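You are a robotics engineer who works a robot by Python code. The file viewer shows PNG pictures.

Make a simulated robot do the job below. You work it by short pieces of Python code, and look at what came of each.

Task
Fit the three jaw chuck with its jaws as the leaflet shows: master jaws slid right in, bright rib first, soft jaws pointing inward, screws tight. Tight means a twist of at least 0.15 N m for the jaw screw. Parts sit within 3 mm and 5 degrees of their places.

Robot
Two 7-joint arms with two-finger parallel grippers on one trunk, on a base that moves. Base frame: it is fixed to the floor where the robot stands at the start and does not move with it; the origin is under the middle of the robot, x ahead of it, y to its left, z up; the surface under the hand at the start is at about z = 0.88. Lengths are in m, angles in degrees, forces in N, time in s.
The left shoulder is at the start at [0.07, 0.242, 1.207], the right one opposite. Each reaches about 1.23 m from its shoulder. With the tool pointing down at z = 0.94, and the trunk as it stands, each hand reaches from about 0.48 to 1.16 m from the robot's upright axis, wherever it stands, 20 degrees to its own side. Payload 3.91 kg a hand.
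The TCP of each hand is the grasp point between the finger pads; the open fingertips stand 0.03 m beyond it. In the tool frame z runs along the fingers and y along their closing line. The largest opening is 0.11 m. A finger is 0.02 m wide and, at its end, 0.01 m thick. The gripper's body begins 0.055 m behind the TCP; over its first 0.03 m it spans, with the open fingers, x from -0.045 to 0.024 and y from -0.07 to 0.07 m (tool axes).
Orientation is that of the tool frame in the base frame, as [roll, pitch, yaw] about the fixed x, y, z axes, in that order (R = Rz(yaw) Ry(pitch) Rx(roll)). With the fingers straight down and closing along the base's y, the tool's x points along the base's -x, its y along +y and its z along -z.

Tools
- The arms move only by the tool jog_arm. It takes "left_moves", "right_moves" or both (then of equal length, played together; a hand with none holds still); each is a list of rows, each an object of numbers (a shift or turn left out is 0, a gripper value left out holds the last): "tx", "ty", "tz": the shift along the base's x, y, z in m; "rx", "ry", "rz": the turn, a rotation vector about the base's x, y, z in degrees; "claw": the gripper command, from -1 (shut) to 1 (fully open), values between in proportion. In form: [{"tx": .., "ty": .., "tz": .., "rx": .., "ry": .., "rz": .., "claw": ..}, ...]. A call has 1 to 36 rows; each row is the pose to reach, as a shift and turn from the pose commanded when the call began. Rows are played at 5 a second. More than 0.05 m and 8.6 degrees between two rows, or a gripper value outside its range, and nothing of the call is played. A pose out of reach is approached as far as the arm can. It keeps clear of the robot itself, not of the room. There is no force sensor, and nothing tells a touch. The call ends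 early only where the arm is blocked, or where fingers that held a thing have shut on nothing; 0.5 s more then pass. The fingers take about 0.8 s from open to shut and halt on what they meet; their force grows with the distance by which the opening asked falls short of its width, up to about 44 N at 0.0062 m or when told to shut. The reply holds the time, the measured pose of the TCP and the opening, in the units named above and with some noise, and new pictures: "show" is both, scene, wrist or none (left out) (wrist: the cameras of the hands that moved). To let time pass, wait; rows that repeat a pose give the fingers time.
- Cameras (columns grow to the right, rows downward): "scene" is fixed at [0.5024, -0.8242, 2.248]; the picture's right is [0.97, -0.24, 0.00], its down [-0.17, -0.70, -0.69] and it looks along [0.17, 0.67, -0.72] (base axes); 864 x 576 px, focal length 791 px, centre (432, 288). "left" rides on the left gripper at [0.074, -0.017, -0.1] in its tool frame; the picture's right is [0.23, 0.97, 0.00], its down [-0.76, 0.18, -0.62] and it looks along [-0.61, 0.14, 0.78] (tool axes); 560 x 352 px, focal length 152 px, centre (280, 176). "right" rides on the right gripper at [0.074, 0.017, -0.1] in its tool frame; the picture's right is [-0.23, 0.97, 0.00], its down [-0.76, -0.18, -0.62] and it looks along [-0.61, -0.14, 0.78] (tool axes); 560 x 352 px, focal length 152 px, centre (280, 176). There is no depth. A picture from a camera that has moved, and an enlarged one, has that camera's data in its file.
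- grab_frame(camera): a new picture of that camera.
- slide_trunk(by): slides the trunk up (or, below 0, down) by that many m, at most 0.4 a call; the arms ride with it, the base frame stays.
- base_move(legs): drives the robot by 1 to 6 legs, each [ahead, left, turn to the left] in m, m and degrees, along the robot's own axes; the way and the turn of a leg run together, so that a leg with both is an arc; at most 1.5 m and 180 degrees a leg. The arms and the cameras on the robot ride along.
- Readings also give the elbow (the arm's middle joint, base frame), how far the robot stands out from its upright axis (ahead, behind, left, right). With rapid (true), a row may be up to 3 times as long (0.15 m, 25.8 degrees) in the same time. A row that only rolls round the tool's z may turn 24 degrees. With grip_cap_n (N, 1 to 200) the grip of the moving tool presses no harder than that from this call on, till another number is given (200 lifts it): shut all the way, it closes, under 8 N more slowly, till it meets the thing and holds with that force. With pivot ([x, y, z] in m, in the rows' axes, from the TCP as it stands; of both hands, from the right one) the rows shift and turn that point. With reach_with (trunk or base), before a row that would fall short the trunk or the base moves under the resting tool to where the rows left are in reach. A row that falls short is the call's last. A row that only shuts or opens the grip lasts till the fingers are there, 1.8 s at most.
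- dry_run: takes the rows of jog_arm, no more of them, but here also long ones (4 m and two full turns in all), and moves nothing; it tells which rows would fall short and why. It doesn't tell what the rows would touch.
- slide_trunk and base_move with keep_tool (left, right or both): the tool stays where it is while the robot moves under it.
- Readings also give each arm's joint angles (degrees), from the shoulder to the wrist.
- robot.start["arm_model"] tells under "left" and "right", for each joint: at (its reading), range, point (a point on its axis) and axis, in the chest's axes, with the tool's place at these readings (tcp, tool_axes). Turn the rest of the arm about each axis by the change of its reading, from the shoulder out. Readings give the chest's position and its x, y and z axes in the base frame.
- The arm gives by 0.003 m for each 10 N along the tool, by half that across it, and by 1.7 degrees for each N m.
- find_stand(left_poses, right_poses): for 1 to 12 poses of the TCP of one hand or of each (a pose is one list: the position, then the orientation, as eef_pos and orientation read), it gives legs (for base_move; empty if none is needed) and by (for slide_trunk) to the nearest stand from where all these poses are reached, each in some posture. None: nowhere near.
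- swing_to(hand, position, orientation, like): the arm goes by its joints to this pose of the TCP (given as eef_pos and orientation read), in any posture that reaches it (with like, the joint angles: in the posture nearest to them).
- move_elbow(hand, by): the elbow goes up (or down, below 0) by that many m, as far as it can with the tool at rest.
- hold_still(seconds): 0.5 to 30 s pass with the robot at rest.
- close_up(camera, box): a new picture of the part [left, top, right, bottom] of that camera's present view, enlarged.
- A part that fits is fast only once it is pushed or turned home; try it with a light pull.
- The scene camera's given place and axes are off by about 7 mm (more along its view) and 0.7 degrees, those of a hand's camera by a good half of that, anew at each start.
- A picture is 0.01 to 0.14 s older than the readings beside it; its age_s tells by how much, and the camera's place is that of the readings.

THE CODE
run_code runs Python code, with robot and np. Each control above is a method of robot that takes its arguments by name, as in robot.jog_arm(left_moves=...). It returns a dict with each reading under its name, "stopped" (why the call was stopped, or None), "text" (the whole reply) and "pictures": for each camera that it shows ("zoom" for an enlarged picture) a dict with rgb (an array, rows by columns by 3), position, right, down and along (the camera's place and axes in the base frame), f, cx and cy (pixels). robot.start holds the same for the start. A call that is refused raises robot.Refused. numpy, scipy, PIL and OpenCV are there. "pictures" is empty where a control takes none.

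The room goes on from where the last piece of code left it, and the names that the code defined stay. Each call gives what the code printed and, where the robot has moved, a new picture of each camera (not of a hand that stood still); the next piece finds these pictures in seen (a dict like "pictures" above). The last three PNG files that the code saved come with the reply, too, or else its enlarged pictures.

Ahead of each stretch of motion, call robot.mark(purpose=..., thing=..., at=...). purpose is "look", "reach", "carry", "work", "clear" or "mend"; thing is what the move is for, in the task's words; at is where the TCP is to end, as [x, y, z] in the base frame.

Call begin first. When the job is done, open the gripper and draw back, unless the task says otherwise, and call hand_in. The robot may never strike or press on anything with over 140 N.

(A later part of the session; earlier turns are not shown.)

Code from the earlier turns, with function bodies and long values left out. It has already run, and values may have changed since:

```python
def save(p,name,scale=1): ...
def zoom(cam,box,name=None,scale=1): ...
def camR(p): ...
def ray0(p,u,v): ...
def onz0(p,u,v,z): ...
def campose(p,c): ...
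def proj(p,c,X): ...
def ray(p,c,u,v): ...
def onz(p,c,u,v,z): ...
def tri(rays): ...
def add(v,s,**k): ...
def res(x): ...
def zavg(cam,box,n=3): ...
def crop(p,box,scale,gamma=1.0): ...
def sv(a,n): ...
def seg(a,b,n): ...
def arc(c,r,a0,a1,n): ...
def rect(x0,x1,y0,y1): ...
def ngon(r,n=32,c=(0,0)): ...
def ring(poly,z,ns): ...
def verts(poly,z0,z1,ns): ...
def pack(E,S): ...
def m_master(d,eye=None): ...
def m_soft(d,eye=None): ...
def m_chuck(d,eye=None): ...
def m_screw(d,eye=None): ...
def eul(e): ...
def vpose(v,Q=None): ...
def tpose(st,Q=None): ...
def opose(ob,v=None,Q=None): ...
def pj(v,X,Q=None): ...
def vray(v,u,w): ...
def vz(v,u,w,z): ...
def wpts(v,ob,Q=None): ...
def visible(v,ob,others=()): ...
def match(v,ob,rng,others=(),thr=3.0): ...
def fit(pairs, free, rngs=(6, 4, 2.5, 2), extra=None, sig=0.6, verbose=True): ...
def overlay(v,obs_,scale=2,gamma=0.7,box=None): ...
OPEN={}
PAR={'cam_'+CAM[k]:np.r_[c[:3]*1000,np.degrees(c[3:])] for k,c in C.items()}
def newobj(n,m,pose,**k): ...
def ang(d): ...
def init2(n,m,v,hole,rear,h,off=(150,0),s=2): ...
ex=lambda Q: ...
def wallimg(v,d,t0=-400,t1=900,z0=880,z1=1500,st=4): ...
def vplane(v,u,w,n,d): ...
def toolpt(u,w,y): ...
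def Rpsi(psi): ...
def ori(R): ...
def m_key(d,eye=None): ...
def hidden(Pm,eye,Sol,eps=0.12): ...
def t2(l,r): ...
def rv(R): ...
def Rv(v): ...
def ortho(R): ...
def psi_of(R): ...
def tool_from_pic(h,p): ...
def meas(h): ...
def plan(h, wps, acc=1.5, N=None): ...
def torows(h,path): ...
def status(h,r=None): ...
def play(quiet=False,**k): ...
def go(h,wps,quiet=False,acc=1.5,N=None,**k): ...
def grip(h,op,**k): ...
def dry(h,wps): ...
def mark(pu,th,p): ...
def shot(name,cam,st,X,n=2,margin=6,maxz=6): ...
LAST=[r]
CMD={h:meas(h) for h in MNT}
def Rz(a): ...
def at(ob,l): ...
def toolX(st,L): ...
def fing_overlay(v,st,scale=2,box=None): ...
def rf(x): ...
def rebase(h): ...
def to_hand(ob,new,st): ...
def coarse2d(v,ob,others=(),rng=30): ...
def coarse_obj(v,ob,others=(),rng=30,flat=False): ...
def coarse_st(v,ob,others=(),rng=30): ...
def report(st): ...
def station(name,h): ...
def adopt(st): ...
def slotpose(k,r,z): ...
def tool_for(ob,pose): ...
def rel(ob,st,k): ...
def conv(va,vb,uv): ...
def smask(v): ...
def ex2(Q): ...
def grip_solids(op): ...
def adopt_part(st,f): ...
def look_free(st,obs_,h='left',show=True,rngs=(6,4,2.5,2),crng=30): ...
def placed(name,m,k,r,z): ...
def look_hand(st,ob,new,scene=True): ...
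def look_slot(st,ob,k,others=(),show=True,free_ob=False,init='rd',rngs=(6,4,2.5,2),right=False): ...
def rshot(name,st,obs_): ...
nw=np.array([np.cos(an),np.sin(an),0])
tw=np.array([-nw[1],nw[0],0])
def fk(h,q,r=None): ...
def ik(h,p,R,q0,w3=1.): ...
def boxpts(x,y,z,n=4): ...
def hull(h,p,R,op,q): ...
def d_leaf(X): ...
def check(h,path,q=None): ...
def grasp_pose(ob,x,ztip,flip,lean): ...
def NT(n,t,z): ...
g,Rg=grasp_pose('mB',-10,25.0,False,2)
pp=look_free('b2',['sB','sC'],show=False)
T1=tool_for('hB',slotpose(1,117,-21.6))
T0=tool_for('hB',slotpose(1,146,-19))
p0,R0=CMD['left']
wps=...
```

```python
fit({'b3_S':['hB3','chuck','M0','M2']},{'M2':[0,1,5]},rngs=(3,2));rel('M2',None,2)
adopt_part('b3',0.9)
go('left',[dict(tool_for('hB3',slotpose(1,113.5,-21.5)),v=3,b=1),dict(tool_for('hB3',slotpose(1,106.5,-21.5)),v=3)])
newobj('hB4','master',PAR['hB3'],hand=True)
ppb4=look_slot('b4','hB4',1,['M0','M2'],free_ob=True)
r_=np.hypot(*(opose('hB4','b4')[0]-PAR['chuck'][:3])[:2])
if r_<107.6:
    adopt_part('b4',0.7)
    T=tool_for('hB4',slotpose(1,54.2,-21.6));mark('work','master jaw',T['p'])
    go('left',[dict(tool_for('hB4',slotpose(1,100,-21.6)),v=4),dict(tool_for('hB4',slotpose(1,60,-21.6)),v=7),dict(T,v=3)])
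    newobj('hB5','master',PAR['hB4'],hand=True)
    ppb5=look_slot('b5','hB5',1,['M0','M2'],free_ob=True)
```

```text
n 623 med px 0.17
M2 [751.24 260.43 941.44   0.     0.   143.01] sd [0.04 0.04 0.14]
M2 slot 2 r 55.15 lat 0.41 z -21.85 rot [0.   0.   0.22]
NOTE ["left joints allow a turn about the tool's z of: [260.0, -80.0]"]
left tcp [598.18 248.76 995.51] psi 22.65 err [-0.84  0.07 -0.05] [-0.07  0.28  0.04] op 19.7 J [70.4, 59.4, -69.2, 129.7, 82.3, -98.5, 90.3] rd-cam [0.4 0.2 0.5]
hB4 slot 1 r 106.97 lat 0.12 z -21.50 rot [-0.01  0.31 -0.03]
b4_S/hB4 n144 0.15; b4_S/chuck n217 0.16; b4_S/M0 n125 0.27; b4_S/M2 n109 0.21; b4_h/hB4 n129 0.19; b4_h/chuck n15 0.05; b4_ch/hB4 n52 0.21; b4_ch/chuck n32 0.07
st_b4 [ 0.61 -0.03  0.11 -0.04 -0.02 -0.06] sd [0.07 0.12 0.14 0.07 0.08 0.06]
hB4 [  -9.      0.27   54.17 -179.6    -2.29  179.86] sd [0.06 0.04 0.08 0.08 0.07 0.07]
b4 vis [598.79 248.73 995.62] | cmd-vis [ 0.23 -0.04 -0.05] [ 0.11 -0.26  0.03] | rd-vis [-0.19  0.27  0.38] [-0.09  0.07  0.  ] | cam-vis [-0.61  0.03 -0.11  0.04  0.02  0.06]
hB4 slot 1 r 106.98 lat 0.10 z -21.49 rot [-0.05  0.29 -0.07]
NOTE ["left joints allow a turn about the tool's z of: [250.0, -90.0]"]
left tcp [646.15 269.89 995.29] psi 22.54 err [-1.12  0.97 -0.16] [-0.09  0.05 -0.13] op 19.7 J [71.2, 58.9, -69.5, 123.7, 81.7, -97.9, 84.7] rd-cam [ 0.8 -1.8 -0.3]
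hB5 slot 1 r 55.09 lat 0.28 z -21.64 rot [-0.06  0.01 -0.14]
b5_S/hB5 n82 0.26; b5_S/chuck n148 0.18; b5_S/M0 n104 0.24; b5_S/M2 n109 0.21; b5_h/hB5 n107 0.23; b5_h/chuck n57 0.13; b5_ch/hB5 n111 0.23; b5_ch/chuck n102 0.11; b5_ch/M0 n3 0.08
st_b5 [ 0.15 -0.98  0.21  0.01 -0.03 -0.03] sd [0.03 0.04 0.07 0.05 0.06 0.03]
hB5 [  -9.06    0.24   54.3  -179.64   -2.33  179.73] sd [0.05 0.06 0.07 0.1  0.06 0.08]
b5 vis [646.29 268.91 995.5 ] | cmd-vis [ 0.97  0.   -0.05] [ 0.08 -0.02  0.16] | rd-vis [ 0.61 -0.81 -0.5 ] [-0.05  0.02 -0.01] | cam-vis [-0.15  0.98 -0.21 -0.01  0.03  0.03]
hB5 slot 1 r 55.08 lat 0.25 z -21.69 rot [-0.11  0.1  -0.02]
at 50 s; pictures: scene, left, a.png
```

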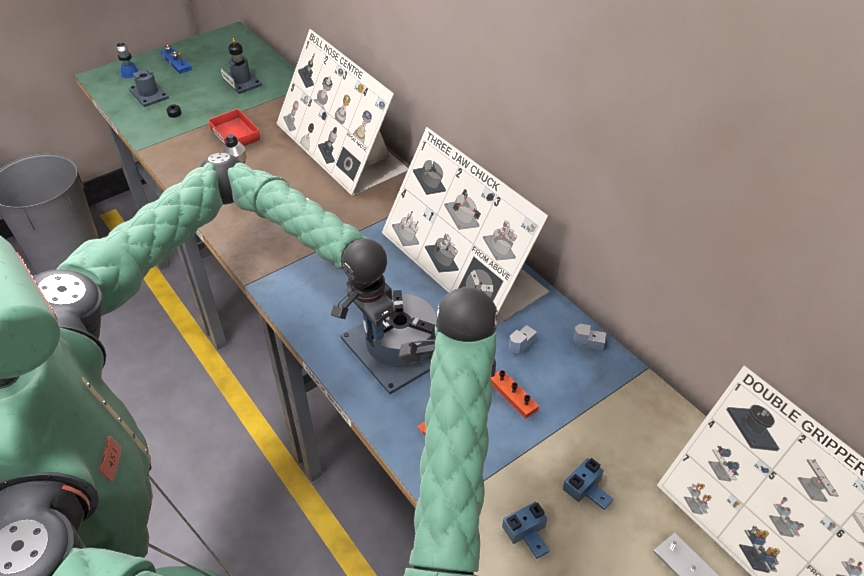

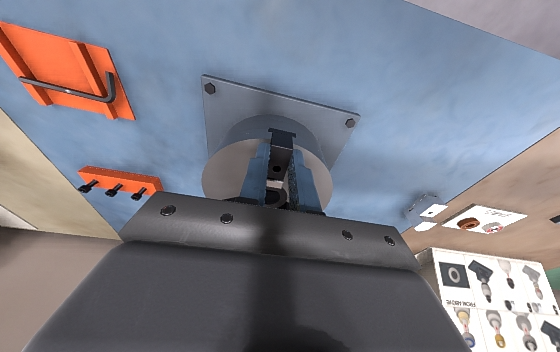

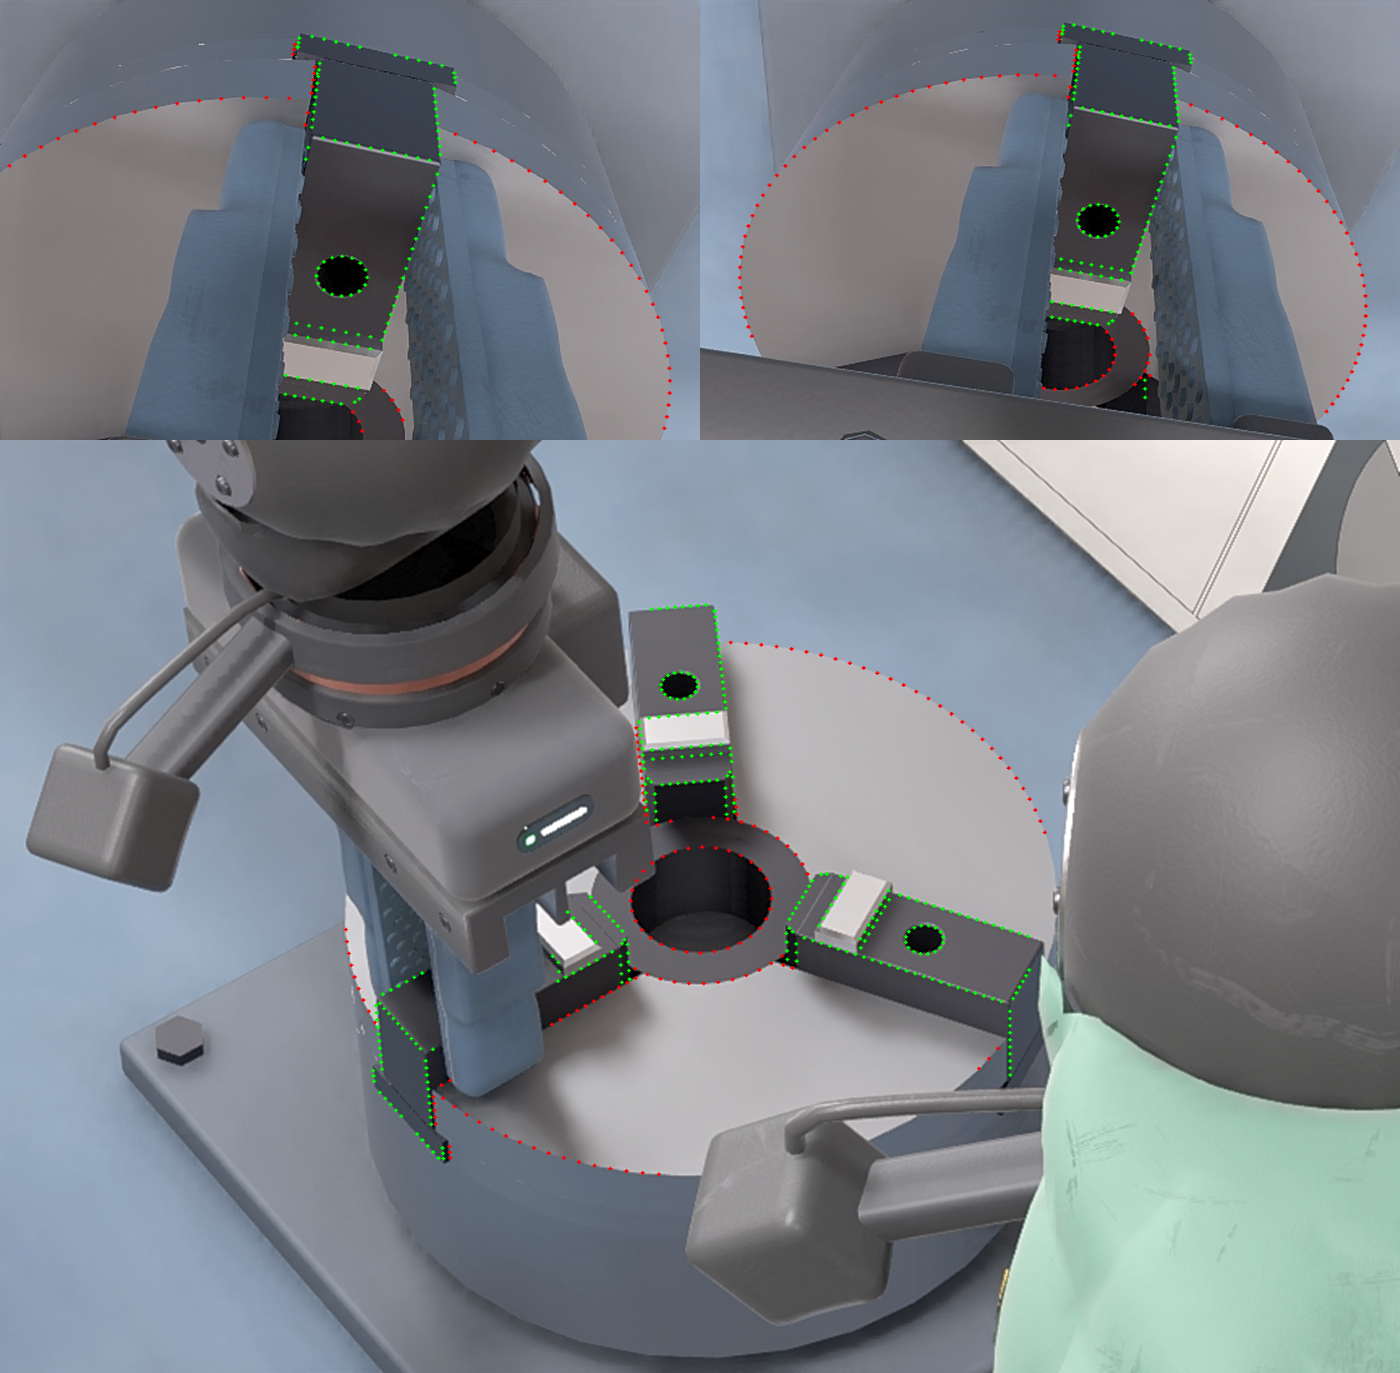

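```python
t,R=opose('hB5','b5');newobj('M1','master',[t[0],t[1],PAR['M0'][2],0,0,ori(R)[2]])
adopt('b5');p0,R0=CMD['left']
g,Rg=grasp_pose('sA',10,14,False,0)
wps=[dict(p=p0+[0,0,20],v=15,b=8,op=36),dict(p=p0+[-8,22,46],op=44,b=20,v=25),dict(p=g+[0,-110,112],R=Rg,op=52,b=50),dict(p=g+[0,0,70],R=Rg,b=20,v=32),dict(p=g+[0,0,42],R=Rg,v=18)]
mark('clear','master jaw',p0+[0,0,46]);grip('left',34,quiet=True)
mark('reach','soft jaw',g);go('left',wps)
ppd1=look_free('d1',['sA'])
shot('d1_S','scene','d1',['chuck','M0','M1','M2'],3);smask('d1_S');shot('d1_ch','left','d1',['chuck','M0','M1','M2'])
L=['chuck','M0','M1','M2'];ppd1.update({'d1_S':L,'d1_ch':L})
fit(ppd1,{'st_d1':range(6),**{k:[0,1,5] for k in L[1:]}},rngs=(3,2),verbose=2);report('d1')
for k in range(3):rel('M%d'%k,None,k)
sv(overlay('d1_S',L,1.5),'b.png')
```

```text
NOTE ["left joints allow a turn about the tool's z of: [250.0, -90.0]"]
NOTE ["left joints allow a turn about the tool's z of: [220.0, -120.0]"]
left tcp [622.25 613.56 965.11] psi 25.15 err [ 0.04  1.02 -0.45] [ 0.07 -0.05  0.23] op 50.9 J [63.0, 85.9, -66.4, 110.3, 86.7, -87.1, 49.3] rd-cam [-1.3  0.   0.6]
d1_sA/sA n205 0.19
st_d1 [-0.16 -0.61  0.57 -0.03 -0.15 -0.15] sd [0.08 0.07 0.1  0.06 0.07 0.04]
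d1 vis [622.09 612.95 965.69] | cmd-vis [ 0.13 -0.42 -0.13] [-0.04  0.2  -0.07] | rd-vis [-1.09  0.65  0.01] [0.13 0.06 0.2 ] | cam-vis [ 0.16  0.61 -0.57  0.03  0.15  0.15]
d1_sA/sA n205 0.19; d1_S/chuck n208 0.15; d1_S/M0 n130 0.30; d1_S/M1 n140 0.30; d1_S/M2 n109 0.16
st_d1 [-0.16 -0.61  0.57 -0.03 -0.15 -0.15] sd [0.08 0.07 0.1  0.06 0.07 0.04]
M0 [714.59 348.83 941.46   0.     0.   -97.64] sd [0.03 0.05 0.09]
M1 [656.71 273.01 941.46   0.     0.    22.59] sd [0.03 0.04 0.12]
M2 [751.22 260.45 941.44   0.     0.   142.93] sd [0.04 0.04 0.15]
d1 vis [622.09 612.95 965.69] | cmd-vis [ 0.13 -0.42 -0.13] [-0.04  0.2  -0.07] | rd-vis [-1.09  0.65  0.01] [0.13 0.06 0.2 ] | cam-vis [ 0.16  0.61 -0.57  0.03  0.15  0.15]
M0 slot 0 r 55.17 lat 0.10 z -21.83 rot [ 0.    0.   -0.43]
M1 slot 1 r 55.06 lat 0.25 z -21.83 rot [ 0.   0.  -0.2]
M2 slot 2 r 55.13 lat 0.42 z -21.85 rot [0.   0.   0.14]
at 54 s; pictures: scene, left, a.png, b.png
```

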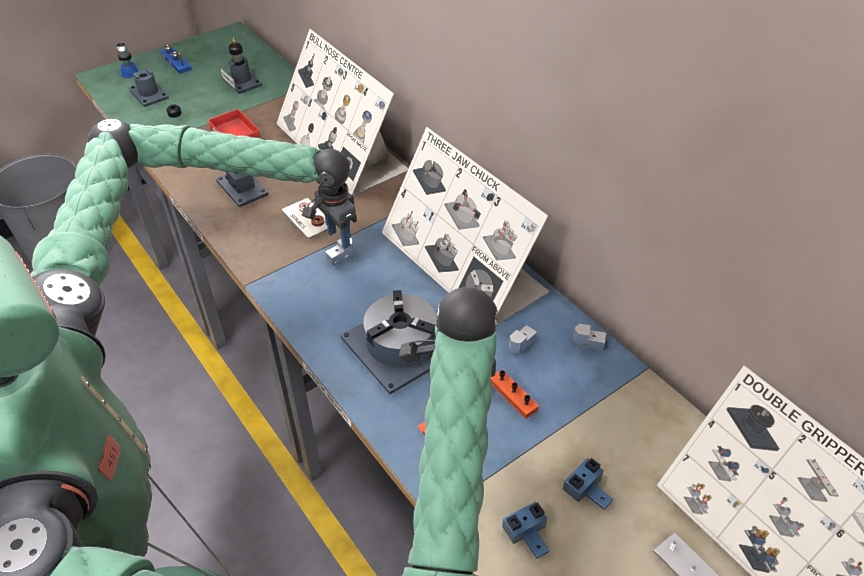

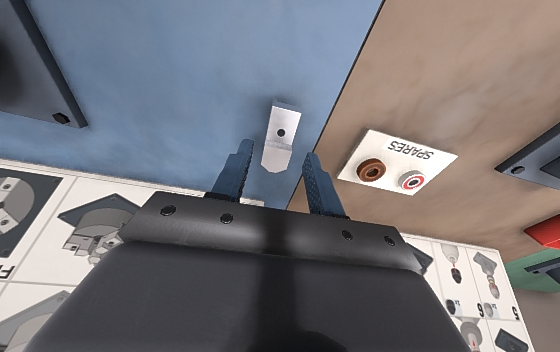

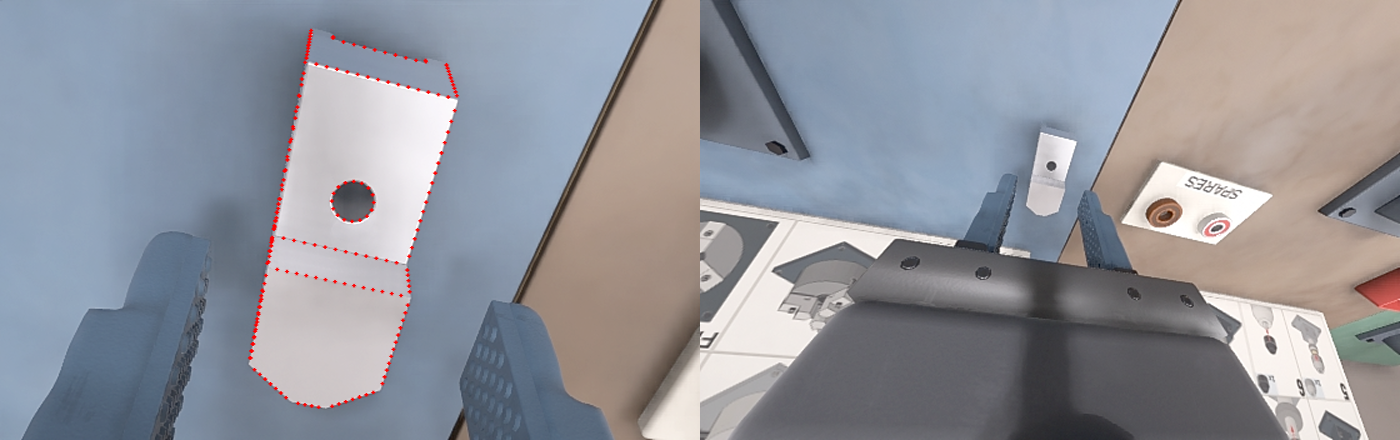

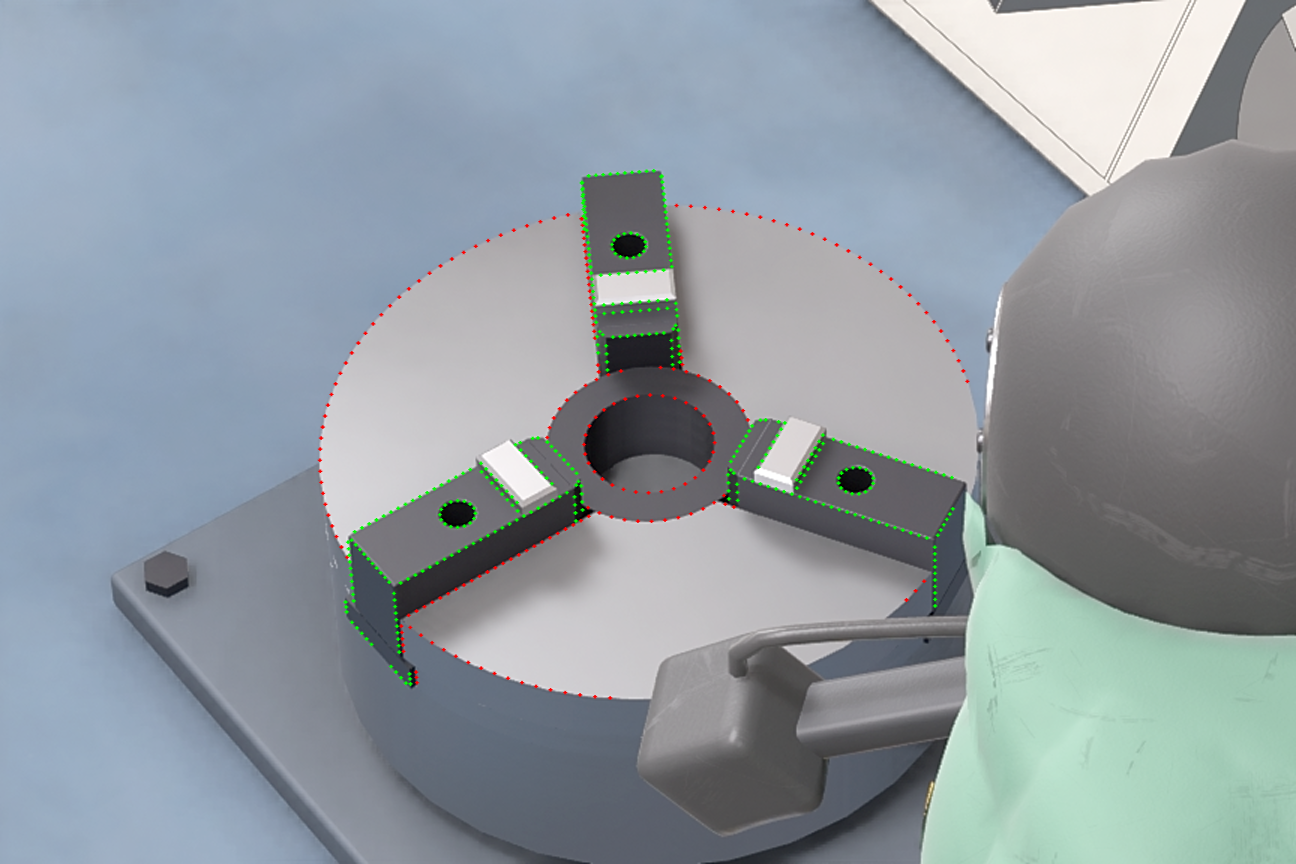

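```python
adopt('d1')
go('left',[dict(p=g,R=Rg,op=42,v=18)],quiet=True);grip('left',0)
station('d2','left');ppd2=look_hand('d2','sA','hD')
assert 28<OPEN['d2']<31
def seat(k,dz,dx=0):
    m='M%d'%k;return at(m,[0.05+dx,0,PAR['d_master'][3]-PAR['d_soft'][8]+dz]),eul(PAR[m][3:])
p0,R0=CMD['left'];T1=tool_for('hD',seat(1,13));T0=tool_for('hD',seat(1,48))
wps=[dict(p=p0+[0,0,30],v=18,b=15),dict(p=p0+[5,-90,125],b=60),dict(T0,b=22,v=36),dict(T1,v=12)]
mark('carry','soft jaw',tool_for('hD',seat(1,0))['p']);go('left',wps)
newobj('hD3','soft',PAR['hD'],hand=True)
ppd3=look_slot('d3','hD3',1,['M0','M1','M2'],free_ob=True)
def rels(ob,st,k):
    t,R=opose(ob,st);o,Rs=seat(k,0);print(ob,'vs seat',k,np.round((t-o)@Rs,2),'rot',np.round(rv(Rs.T@R),2));return (t-o)@Rs
rels('hD3','d3',1)
```

```text
NOTE ["left joints allow a turn about the tool's z of: [220.0, -120.0]"]
NOTE ["left joints allow a turn about the tool's z of: [220.0, -120.0]"]
left tcp [621.51 612.46 924.43] psi 25.15 err [-0.7  -0.08  0.87] [-0.04  0.03  0.22] op 29.6 J [60.1, 85.2, -67.7, 109.6, 85.1, -83.4, 49.2] rd-cam [ 1.5  1.6 -0.4]
as it lay [ 10.   0.  44. 180.   0. 180.]
d2_h/hD n145 0.17; d2_S/hD n127 1.35
hD [ 10.23   0.14  44.95 180.22  -0.11 179.95] sd [0.05 0.05 0.05 0.11 0.09 0.07]
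NOTE ["left joints allow a turn about the tool's z of: [250.0, -90.0]"]
left tcp [ 666.78  276.21 1027.58] psi 22.50 err [ 0.66 -0.74 -0.51] [-0.02 -0.11 -0.03] op 29.6 J [73.0, 57.8, -67.3, 120.1, 85.7, -101.0, 82.4] rd-cam [ 0.3 -0.  -0.5]
hD3 slot 1 r 54.22 lat -0.42 z 19.03 rot [-0.05 -0.14 -0.37]
d3_S/hD3 n142 0.25; d3_S/chuck n152 0.14; d3_S/M0 n29 0.18; d3_S/M1 n54 0.38; d3_S/M2 n104 0.15; d3_h/hD3 n146 0.16; d3_h/chuck n73 0.16; d3_h/M0 n5 0.44; d3_h/M1 n26 0.71; d3_h/M2 n42 0.26; d3_ch/hD3 n143 0.17; d3_ch/chuck n89 0.15; d3_ch/M0 n5 0.45; d3_ch/M1 n48 0.49; d3_ch/M2 n42 0.26
st_d3 [ 0.24  0.41 -0.25  0.02 -0.01 -0.13] sd [0.03 0.06 0.05 0.05 0.03 0.02]
hD3 [ 10.17   0.13  45.02 180.1   -0.   180.05] sd [0.04 0.04 0.05 0.09 0.06 0.05]
d3 vis [ 667.01  276.61 1027.33] | cmd-vis [-0.9   0.34  0.75] [-0.    0.13  0.17] | rd-vis [ 0.09 -0.41 -0.23] [-0.08  0.1   0.03] | cam-vis [-0.24 -0.41  0.25 -0.02  0.01  0.13]
hD3 slot 1 r 54.16 lat -0.43 z 18.98 rot [-0.16 -0.22 -0.47]
hD3 vs seat 1 [ 0.85 -0.67 12.15] rot [-0.16 -0.22 -0.27]
at 60 s; pictures: scene, left, b.png, a.png
```

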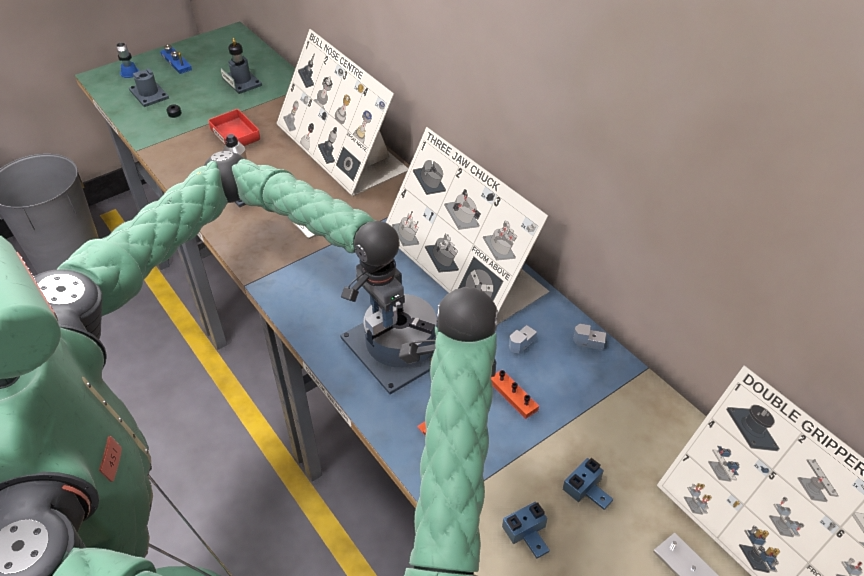

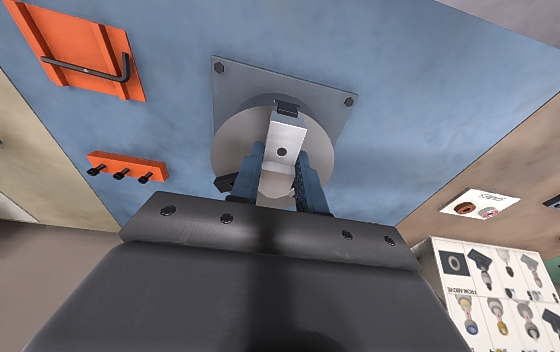

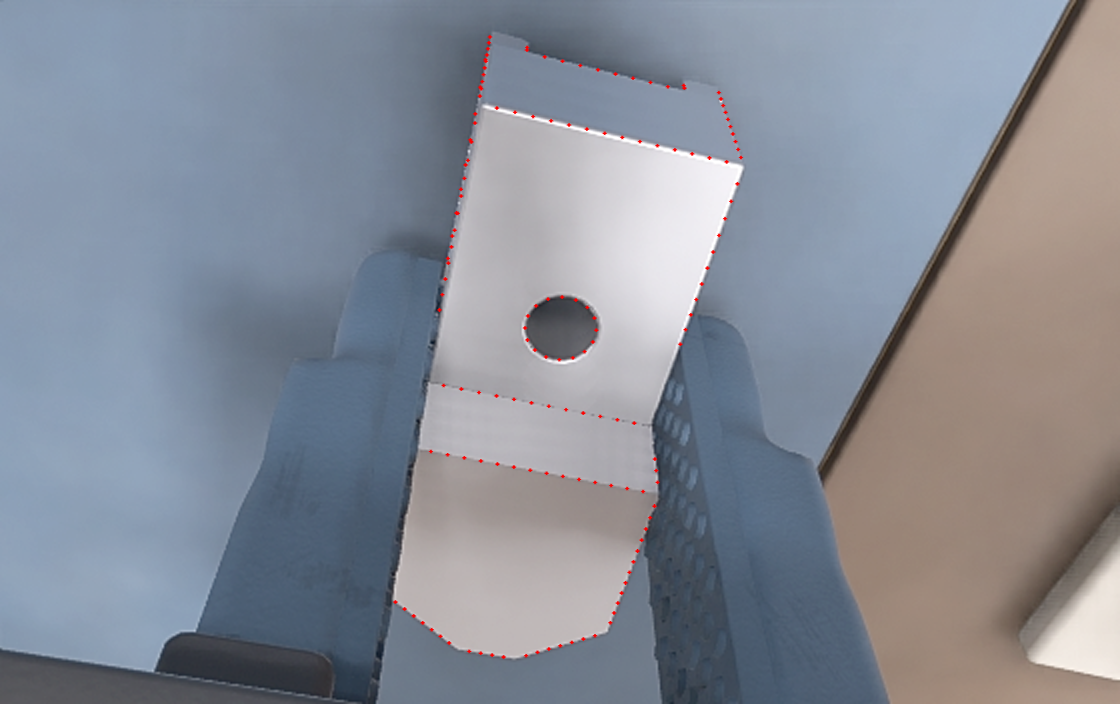

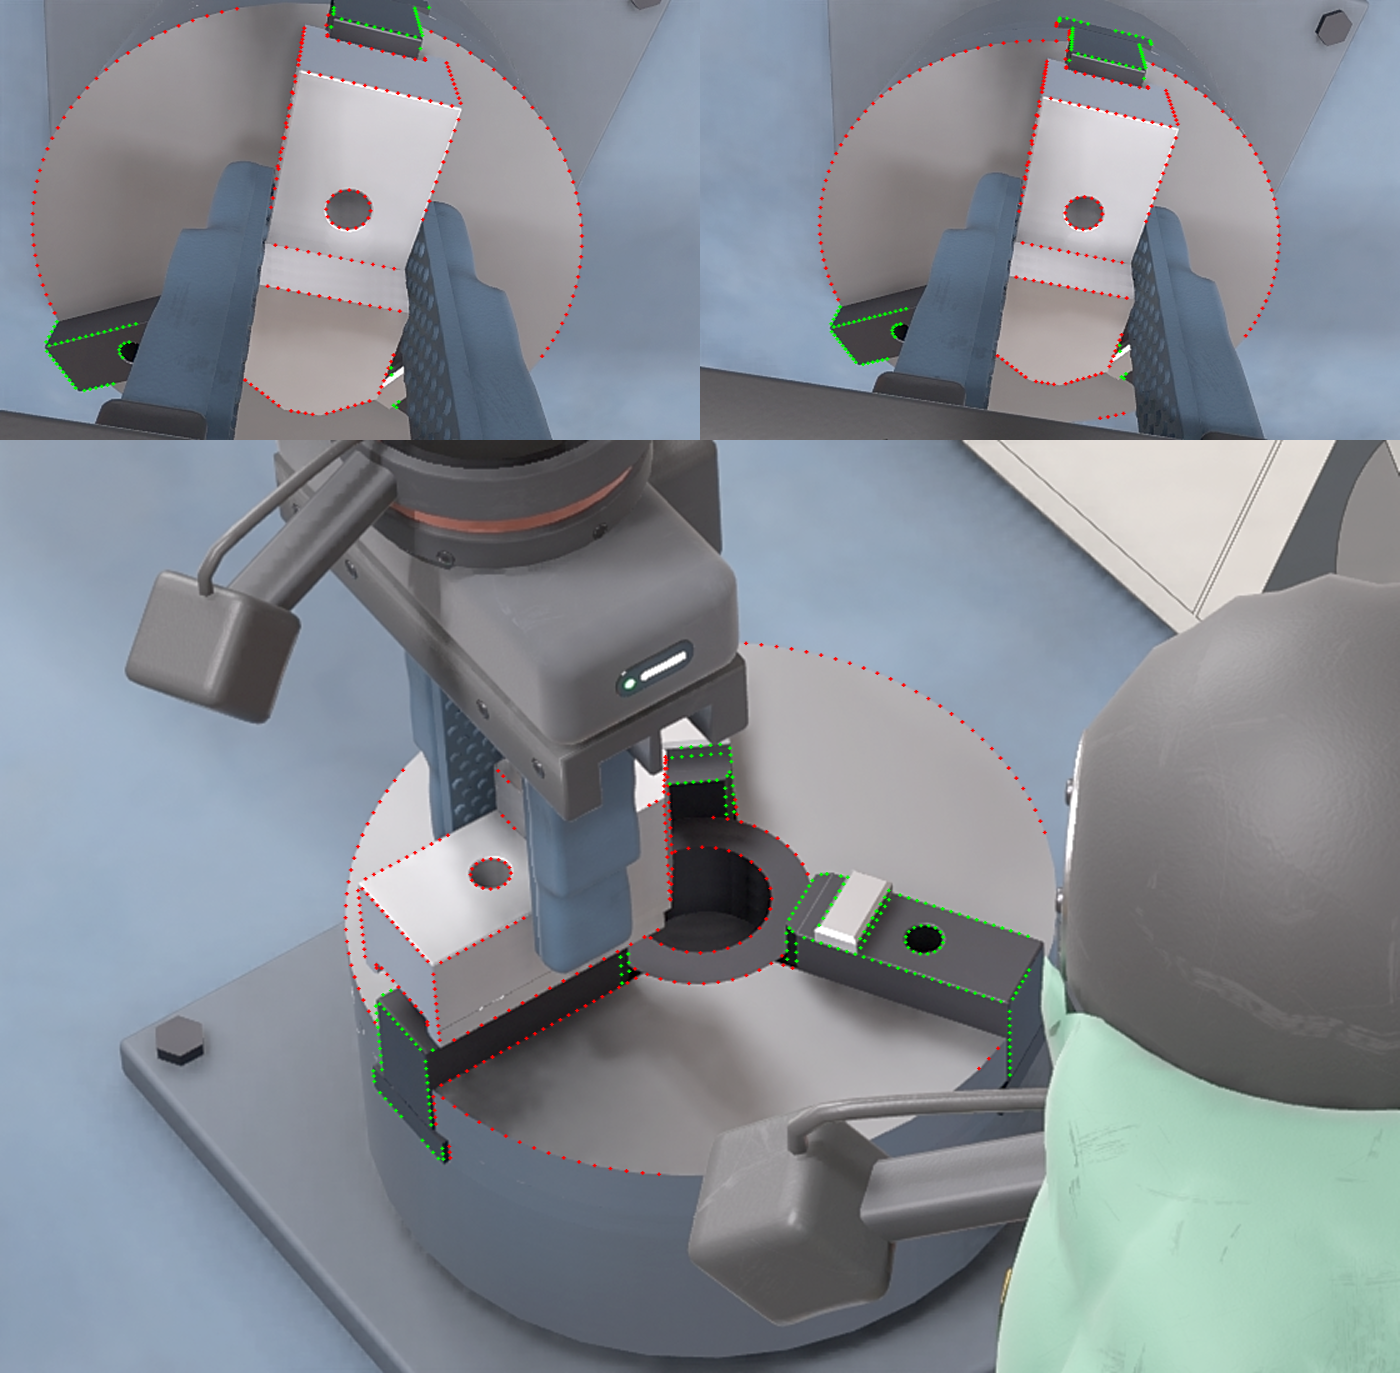

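```python
def seat_soft(st,ob,k,st2,ob2,others):
    adopt_part(st,0.9)
    go('left',[dict(tool_for(ob,seat(k,8.5,.1)),v=3,b=1),dict(tool_for(ob,seat(k,-0.8,.15)),v=2.5)])
    newobj(ob2,'soft',PAR[ob],hand=True)
    pp=look_slot(st2,ob2,k,others,free_ob=True);rels(ob2,st2,k);return pp
ppd4=seat_soft('d3','hD3',1,'d4','hD4',['M0','M1','M2'])
```

```text
NOTE ["left joints allow a turn about the tool's z of: [250.0, -90.0]"]
left tcp [ 665.88  277.32 1014.58] psi 23.03 err [-0.42  0.37  0.24] [-0.18  0.43  0.39] op 29.6 J [72.2, 57.9, -68.0, 119.8, 85.2, -100.2, 82.6] rd-cam [0.7 0.7 0.9]
hD4 slot 1 r 54.60 lat 0.68 z 7.01 rot [-0.05  0.35  0.09]
d4_S/hD4 n132 0.28; d4_S/chuck n149 0.18; d4_S/M0 n16 0.25; d4_S/M1 n45 0.43; d4_S/M2 n103 0.15; d4_h/hD4 n143 0.17; d4_h/chuck n77 0.12; d4_h/M0 n21 0.30; d4_h/M1 n34 0.61; d4_h/M2 n35 0.56; d4_ch/hD4 n142 0.18; d4_ch/chuck n82 0.15; d4_ch/M0 n23 0.24; d4_ch/M1 n46 0.62; d4_ch/M2 n35 0.52
st_d4 [ 0.73  0.33  0.69 -0.   -0.12 -0.1 ] sd [0.03 0.04 0.05 0.04 0.03 0.02]
hD4 [ 10.18   0.1   45.01 180.03   0.02 180.01] sd [0.05 0.04 0.05 0.08 0.07 0.05]
d4 vis [ 666.6   277.65 1015.27] | cmd-vis [-0.3  -0.69 -0.93] [ 0.18 -0.31 -0.29] | rd-vis [-0.    0.35  0.23] [-0.05  0.24  0.07] | cam-vis [-0.73 -0.33 -0.69  0.    0.12  0.1 ]
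hD4 slot 1 r 54.60 lat 0.65 z 7.03 rot [-0.12  0.34  0.13]
hD4 vs seat 1 [0.41 0.4  0.21] rot [-0.12  0.34  0.33]
at 61 s; pictures: scene, left, a.png
```

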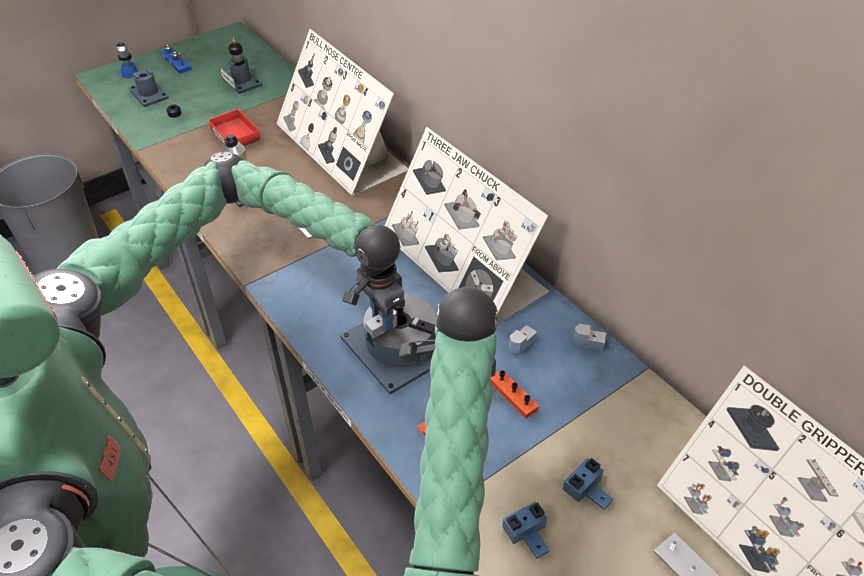

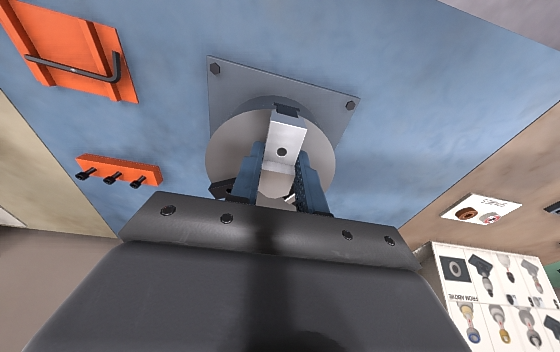

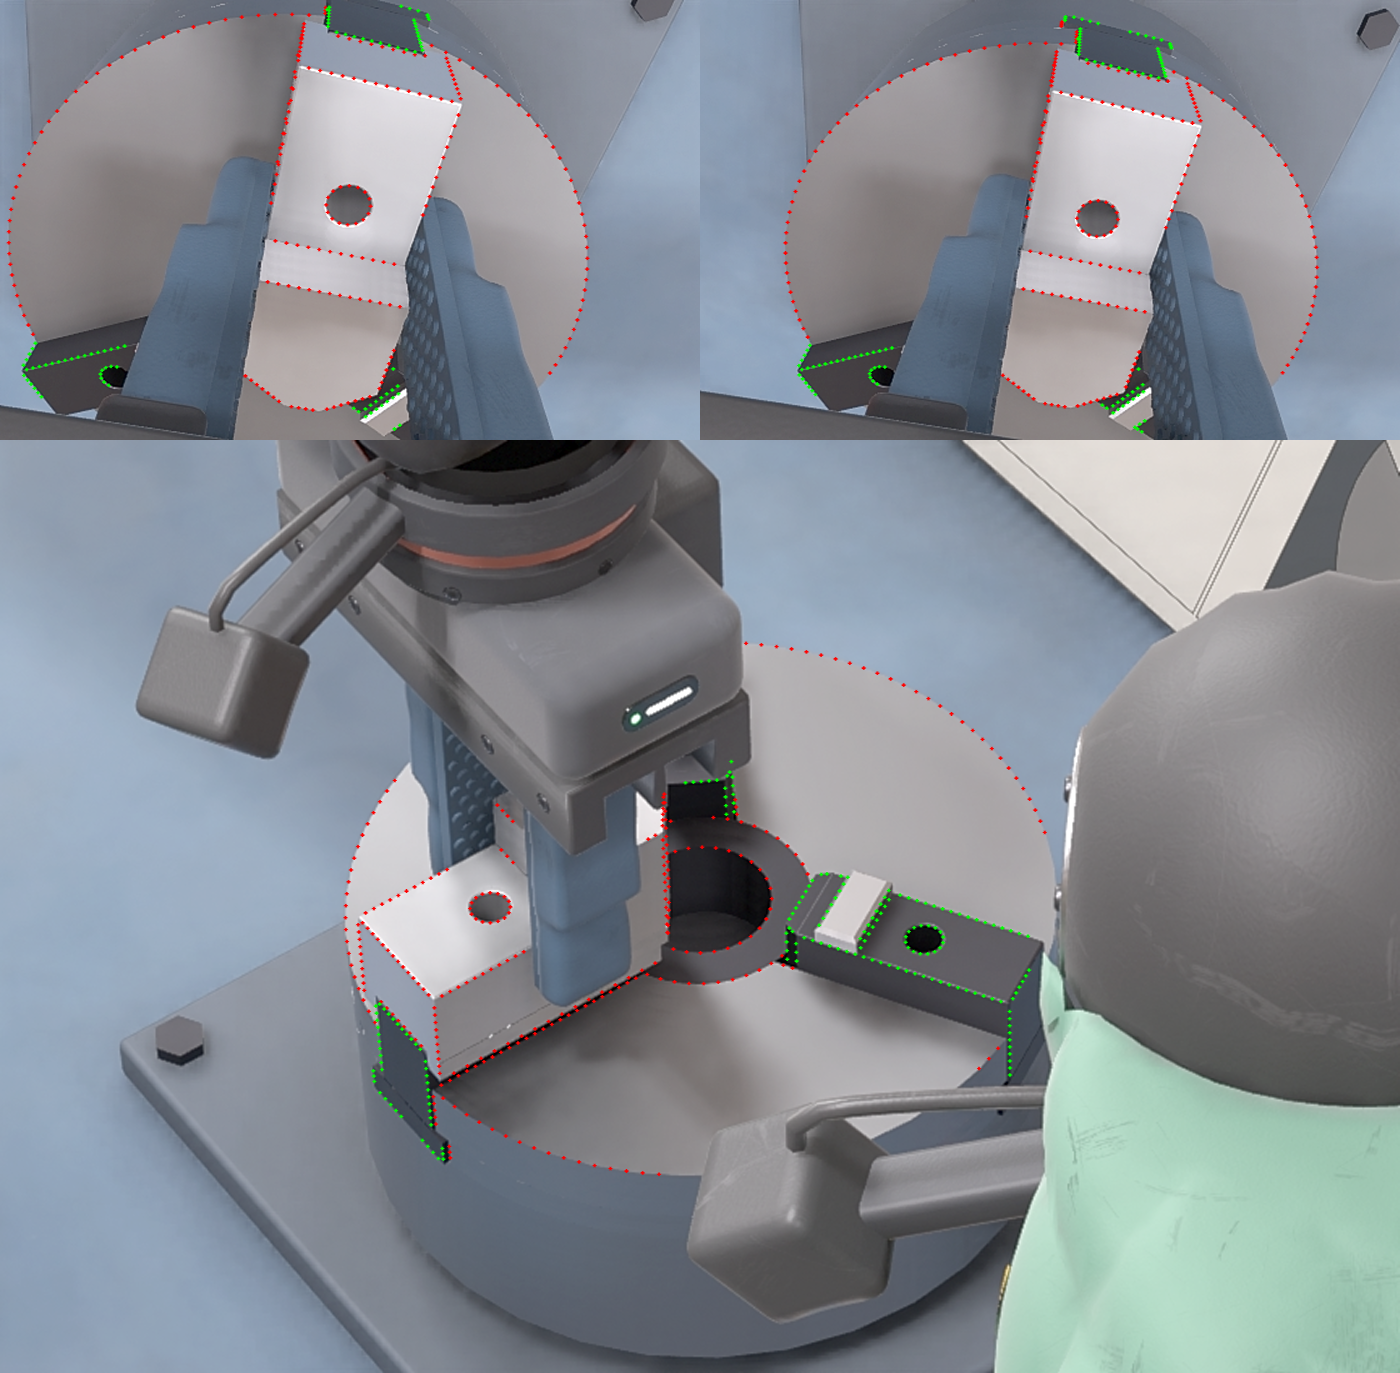

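```python
def settle(name,ob,st,k):
    t,R=opose(ob,st);newobj(name,'soft',[t[0],t[1],seat(k,0)[0][2],0,0,ori(R)[2]])
settle('J1','hD4','d4',1)
adopt_part('d4',0.5);p0,R0=CMD['left']
g,Rg=grasp_pose('sC',18,15,True,-6)
wps=[dict(p=p0+[0,0,36],v=15,b=8,op=46),dict(p=p0+[25,-6,62],op=50,b=20,v=25,R=Rz(-4)@R0),dict(p=NT(980,-200,1030),R=Rz(8)@Rg,op=52,b=50),dict(p=g+[0,0,72]-12*nw,R=Rg,b=18,v=30),dict(p=g+[0,0,42]-2*nw,R=Rg,v=16)]
check('left',plan('left',wps+[dict(p=g)]));tx=dry('left',wps+[dict(p=g)]);print(tx);assert tx.startswith('every')
mark('clear','soft jaw',p0+[0,0,60]);grip('left',44,quiet=True)
mark('reach','soft jaw',g);go('left',wps)
ppe1=look_free('e1',['sC','sB'])
shot('e1_S','scene','e1',['chuck','J1'],3);smask('e1_S');L=['chuck','M1','M2','J1']
fit({'e1_S':L},{k:[0,1,5] for k in ('J1','M1')},rngs=(3,2));rel('J1',None,1);rel('M1',None,1);sv(overlay('e1_S',L,1.5),'b.png')
```

```text
20 {('body', 'wall'): (18, 19), ('fing', 'wall'): (35, 19), ('box', 'wall'): (35, 19)} [ 80.  11. -68.  29.  69. -84. -12.]
every row is in reach
NOTE ["left joints allow a turn about the tool's z of: [250.0, -90.0]"]
NOTE ["left joints allow a turn about the tool's z of: [160.0, -180.0]"]
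left tcp [1106.69  202.61  964.82] psi -27.76 err [-0.83 -1.14 -1.61] [0.02 0.25 0.08] op 50.6 J [82.4, 15.5, -72.4, 37.8, 73.9, -87.2, -7.3] rd-cam [ 0.8 -1.3  1. ]
e1_sC/sC n204 0.15
st_e1 [ 1.   -0.55  0.88  0.04 -0.04 -0.04] sd [0.07 0.05 0.1  0.05 0.05 0.04]
e1 vis [1107.68  202.07  965.7 ] | cmd-vis [-0.17  1.68  0.73] [-0.06 -0.21 -0.03] | rd-vis [-0.18 -0.77  0.1 ] [-0.05  0.01  0.  ] | cam-vis [-1.    0.55 -0.88 -0.04  0.04  0.04]
n 587 med px 0.20
J1 [657.06 273.72 970.12   0.     0.    22.75] sd [0.02 0.03 0.08]
M1 [656.92 273.12 941.46   0.     0.    22.22] sd [0.06 0.2  0.26]
J1 slot 1 r 54.47 lat 0.76 z 6.83 rot [ 0.    0.   -0.04]
M1 slot 1 r 54.82 lat 0.27 z -21.83 rot [ 0.    0.   -0.57]
at 66 s; pictures: scene, left, a.png, b.png
```

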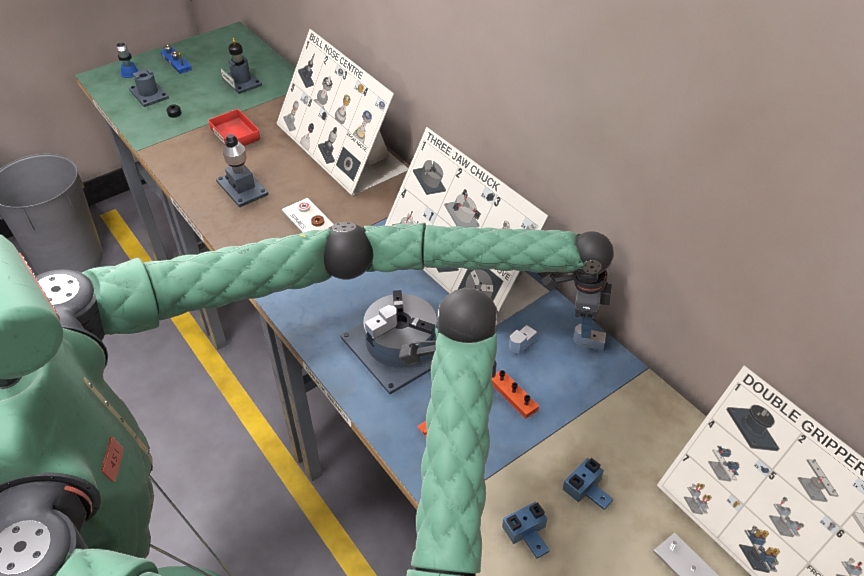

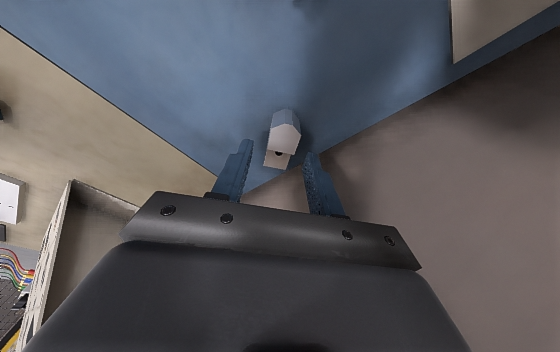

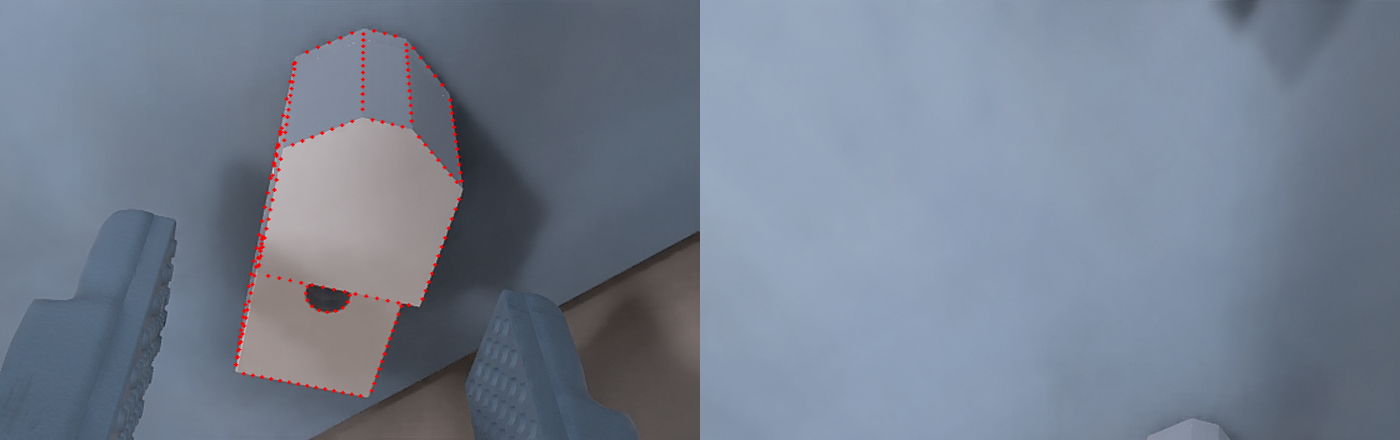

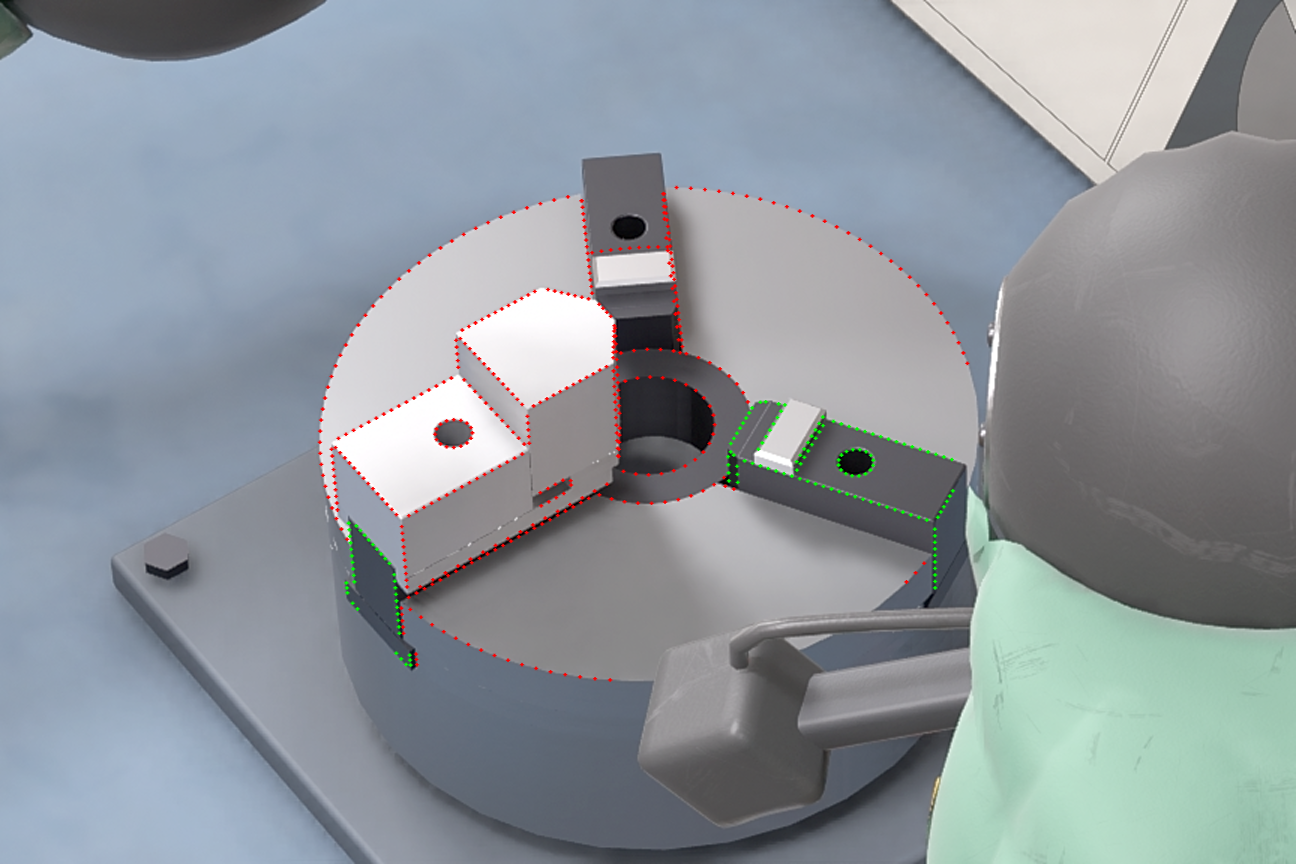

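```python
adopt('e1')
go('left',[dict(p=g,R=Rg,op=42,v=16)],quiet=True);grip('left',0)
station('e2','left');ppe2=look_hand('e2','sC','hE',scene=False)
assert 28<OPEN['e2']<31
p0,R0=CMD['left'];T1=tool_for('hE',seat(2,13));T0=tool_for('hE',seat(2,34,-22))
wps=[dict(p=p0+[0,0,14]-2*nw,v=14,b=6),dict(p=p0+[0,0,85]-30*nw,b=35,v=25),dict(p=NT(930,-170,1048),R=T0['R'],b=50),dict(T0,b=14,v=34),dict(T1,v=11)]
check('left',plan('left',wps));print(dry('left',wps))
mark('carry','soft jaw',tool_for('hE',seat(2,0))['p']);go('left',wps)
newobj('hE3','soft',PAR['hE'],hand=True)
ppe3=look_slot('e3','hE3',2,['M0','M1','M2','J1'],free_ob=True);rels('hE3','e3',2)
```

```text
NOTE ["left joints allow a turn about the tool's z of: [160.0, -180.0]"]
NOTE ["left joints allow a turn about the tool's z of: [160.0, -180.0]"]
left tcp [1108.11  203.09  925.89] psi -27.78 err [-1.25 -1.42  1.46] [-0.05 -0.26  0.07] op 29.7 J [81.0, 15.6, -74.8, 37.2, 75.1, -83.8, -7.6] rd-cam [-0.5  0.4  0.3]
as it lay [-16.33   0.    46.8  180.     6.    -0.  ]
e2_h/hE n138 0.19
hE [-16.97   0.05  48.11 179.82   5.88   0.13] sd [0.07 0.05 0.09 0.07 0.05 0.06]
18 {('body', 'wall'): (18, 0), ('box', 'wall'): (36, 0)} [ 79.  56. -75. 111.  85. -92.  17.]
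every row is in reach
NOTE ["left joints allow a turn about the tool's z of: [190.0, -150.0]"]
left tcp [ 732.27  274.51 1029.25] psi -36.91 err [-1.55  0.84  0.03] [-0.21 -0.19  0.01] op 29.7 J [75.7, 55.7, -69.7, 113.0, 83.6, -94.7, 18.2] rd-cam [-0.2  2.  -0.6]
hE3 slot 2 r 53.72 lat -0.82 z 20.18 rot [0.04 0.16 0.11]
e3_S/hE3 n141 0.29; e3_S/chuck n136 0.19; e3_S/M0 n31 0.20; e3_S/M1 n40 0.36; e3_S/M2 n50 0.54; e3_S/J1 n211 0.18; e3_h/hE3 n140 0.23; e3_h/chuck n36 0.09; e3_h/M2 n2 0.24; e3_h/J1 n10 0.06; e3_ch/hE3 n87 0.17; e3_ch/chuck n128 0.12; e3_ch/M0 n123 0.27; e3_ch/M2 n1 1.02; e3_ch/J1 n166 0.21
st_e3 [ 1.07  1.1   0.35  0.07  0.05 -0.05] sd [0.03 0.03 0.04 0.03 0.03 0.02]
hE3 [-17.15   0.13  48.3  179.88   5.83  -0.01] sd [0.04 0.04 0.05 0.06 0.05 0.05]
e3 vis [ 733.34  275.61 1029.6 ] | cmd-vis [ 0.48 -1.94 -0.39] [0.14 0.14 0.03] | rd-vis [-1.24  0.89 -1.  ] [ 0.01 -0.03  0.16] | cam-vis [-1.07 -1.1  -0.35 -0.07 -0.05  0.05]
hE3 slot 2 r 53.88 lat -0.88 z 20.10 rot [0.11 0.25 0.24]
hE3 vs seat 2 [ 1.19 -1.3  13.3 ] rot [0.11 0.25 0.1 ]
at 72 s; pictures: scene, left, b.png, a.png
```

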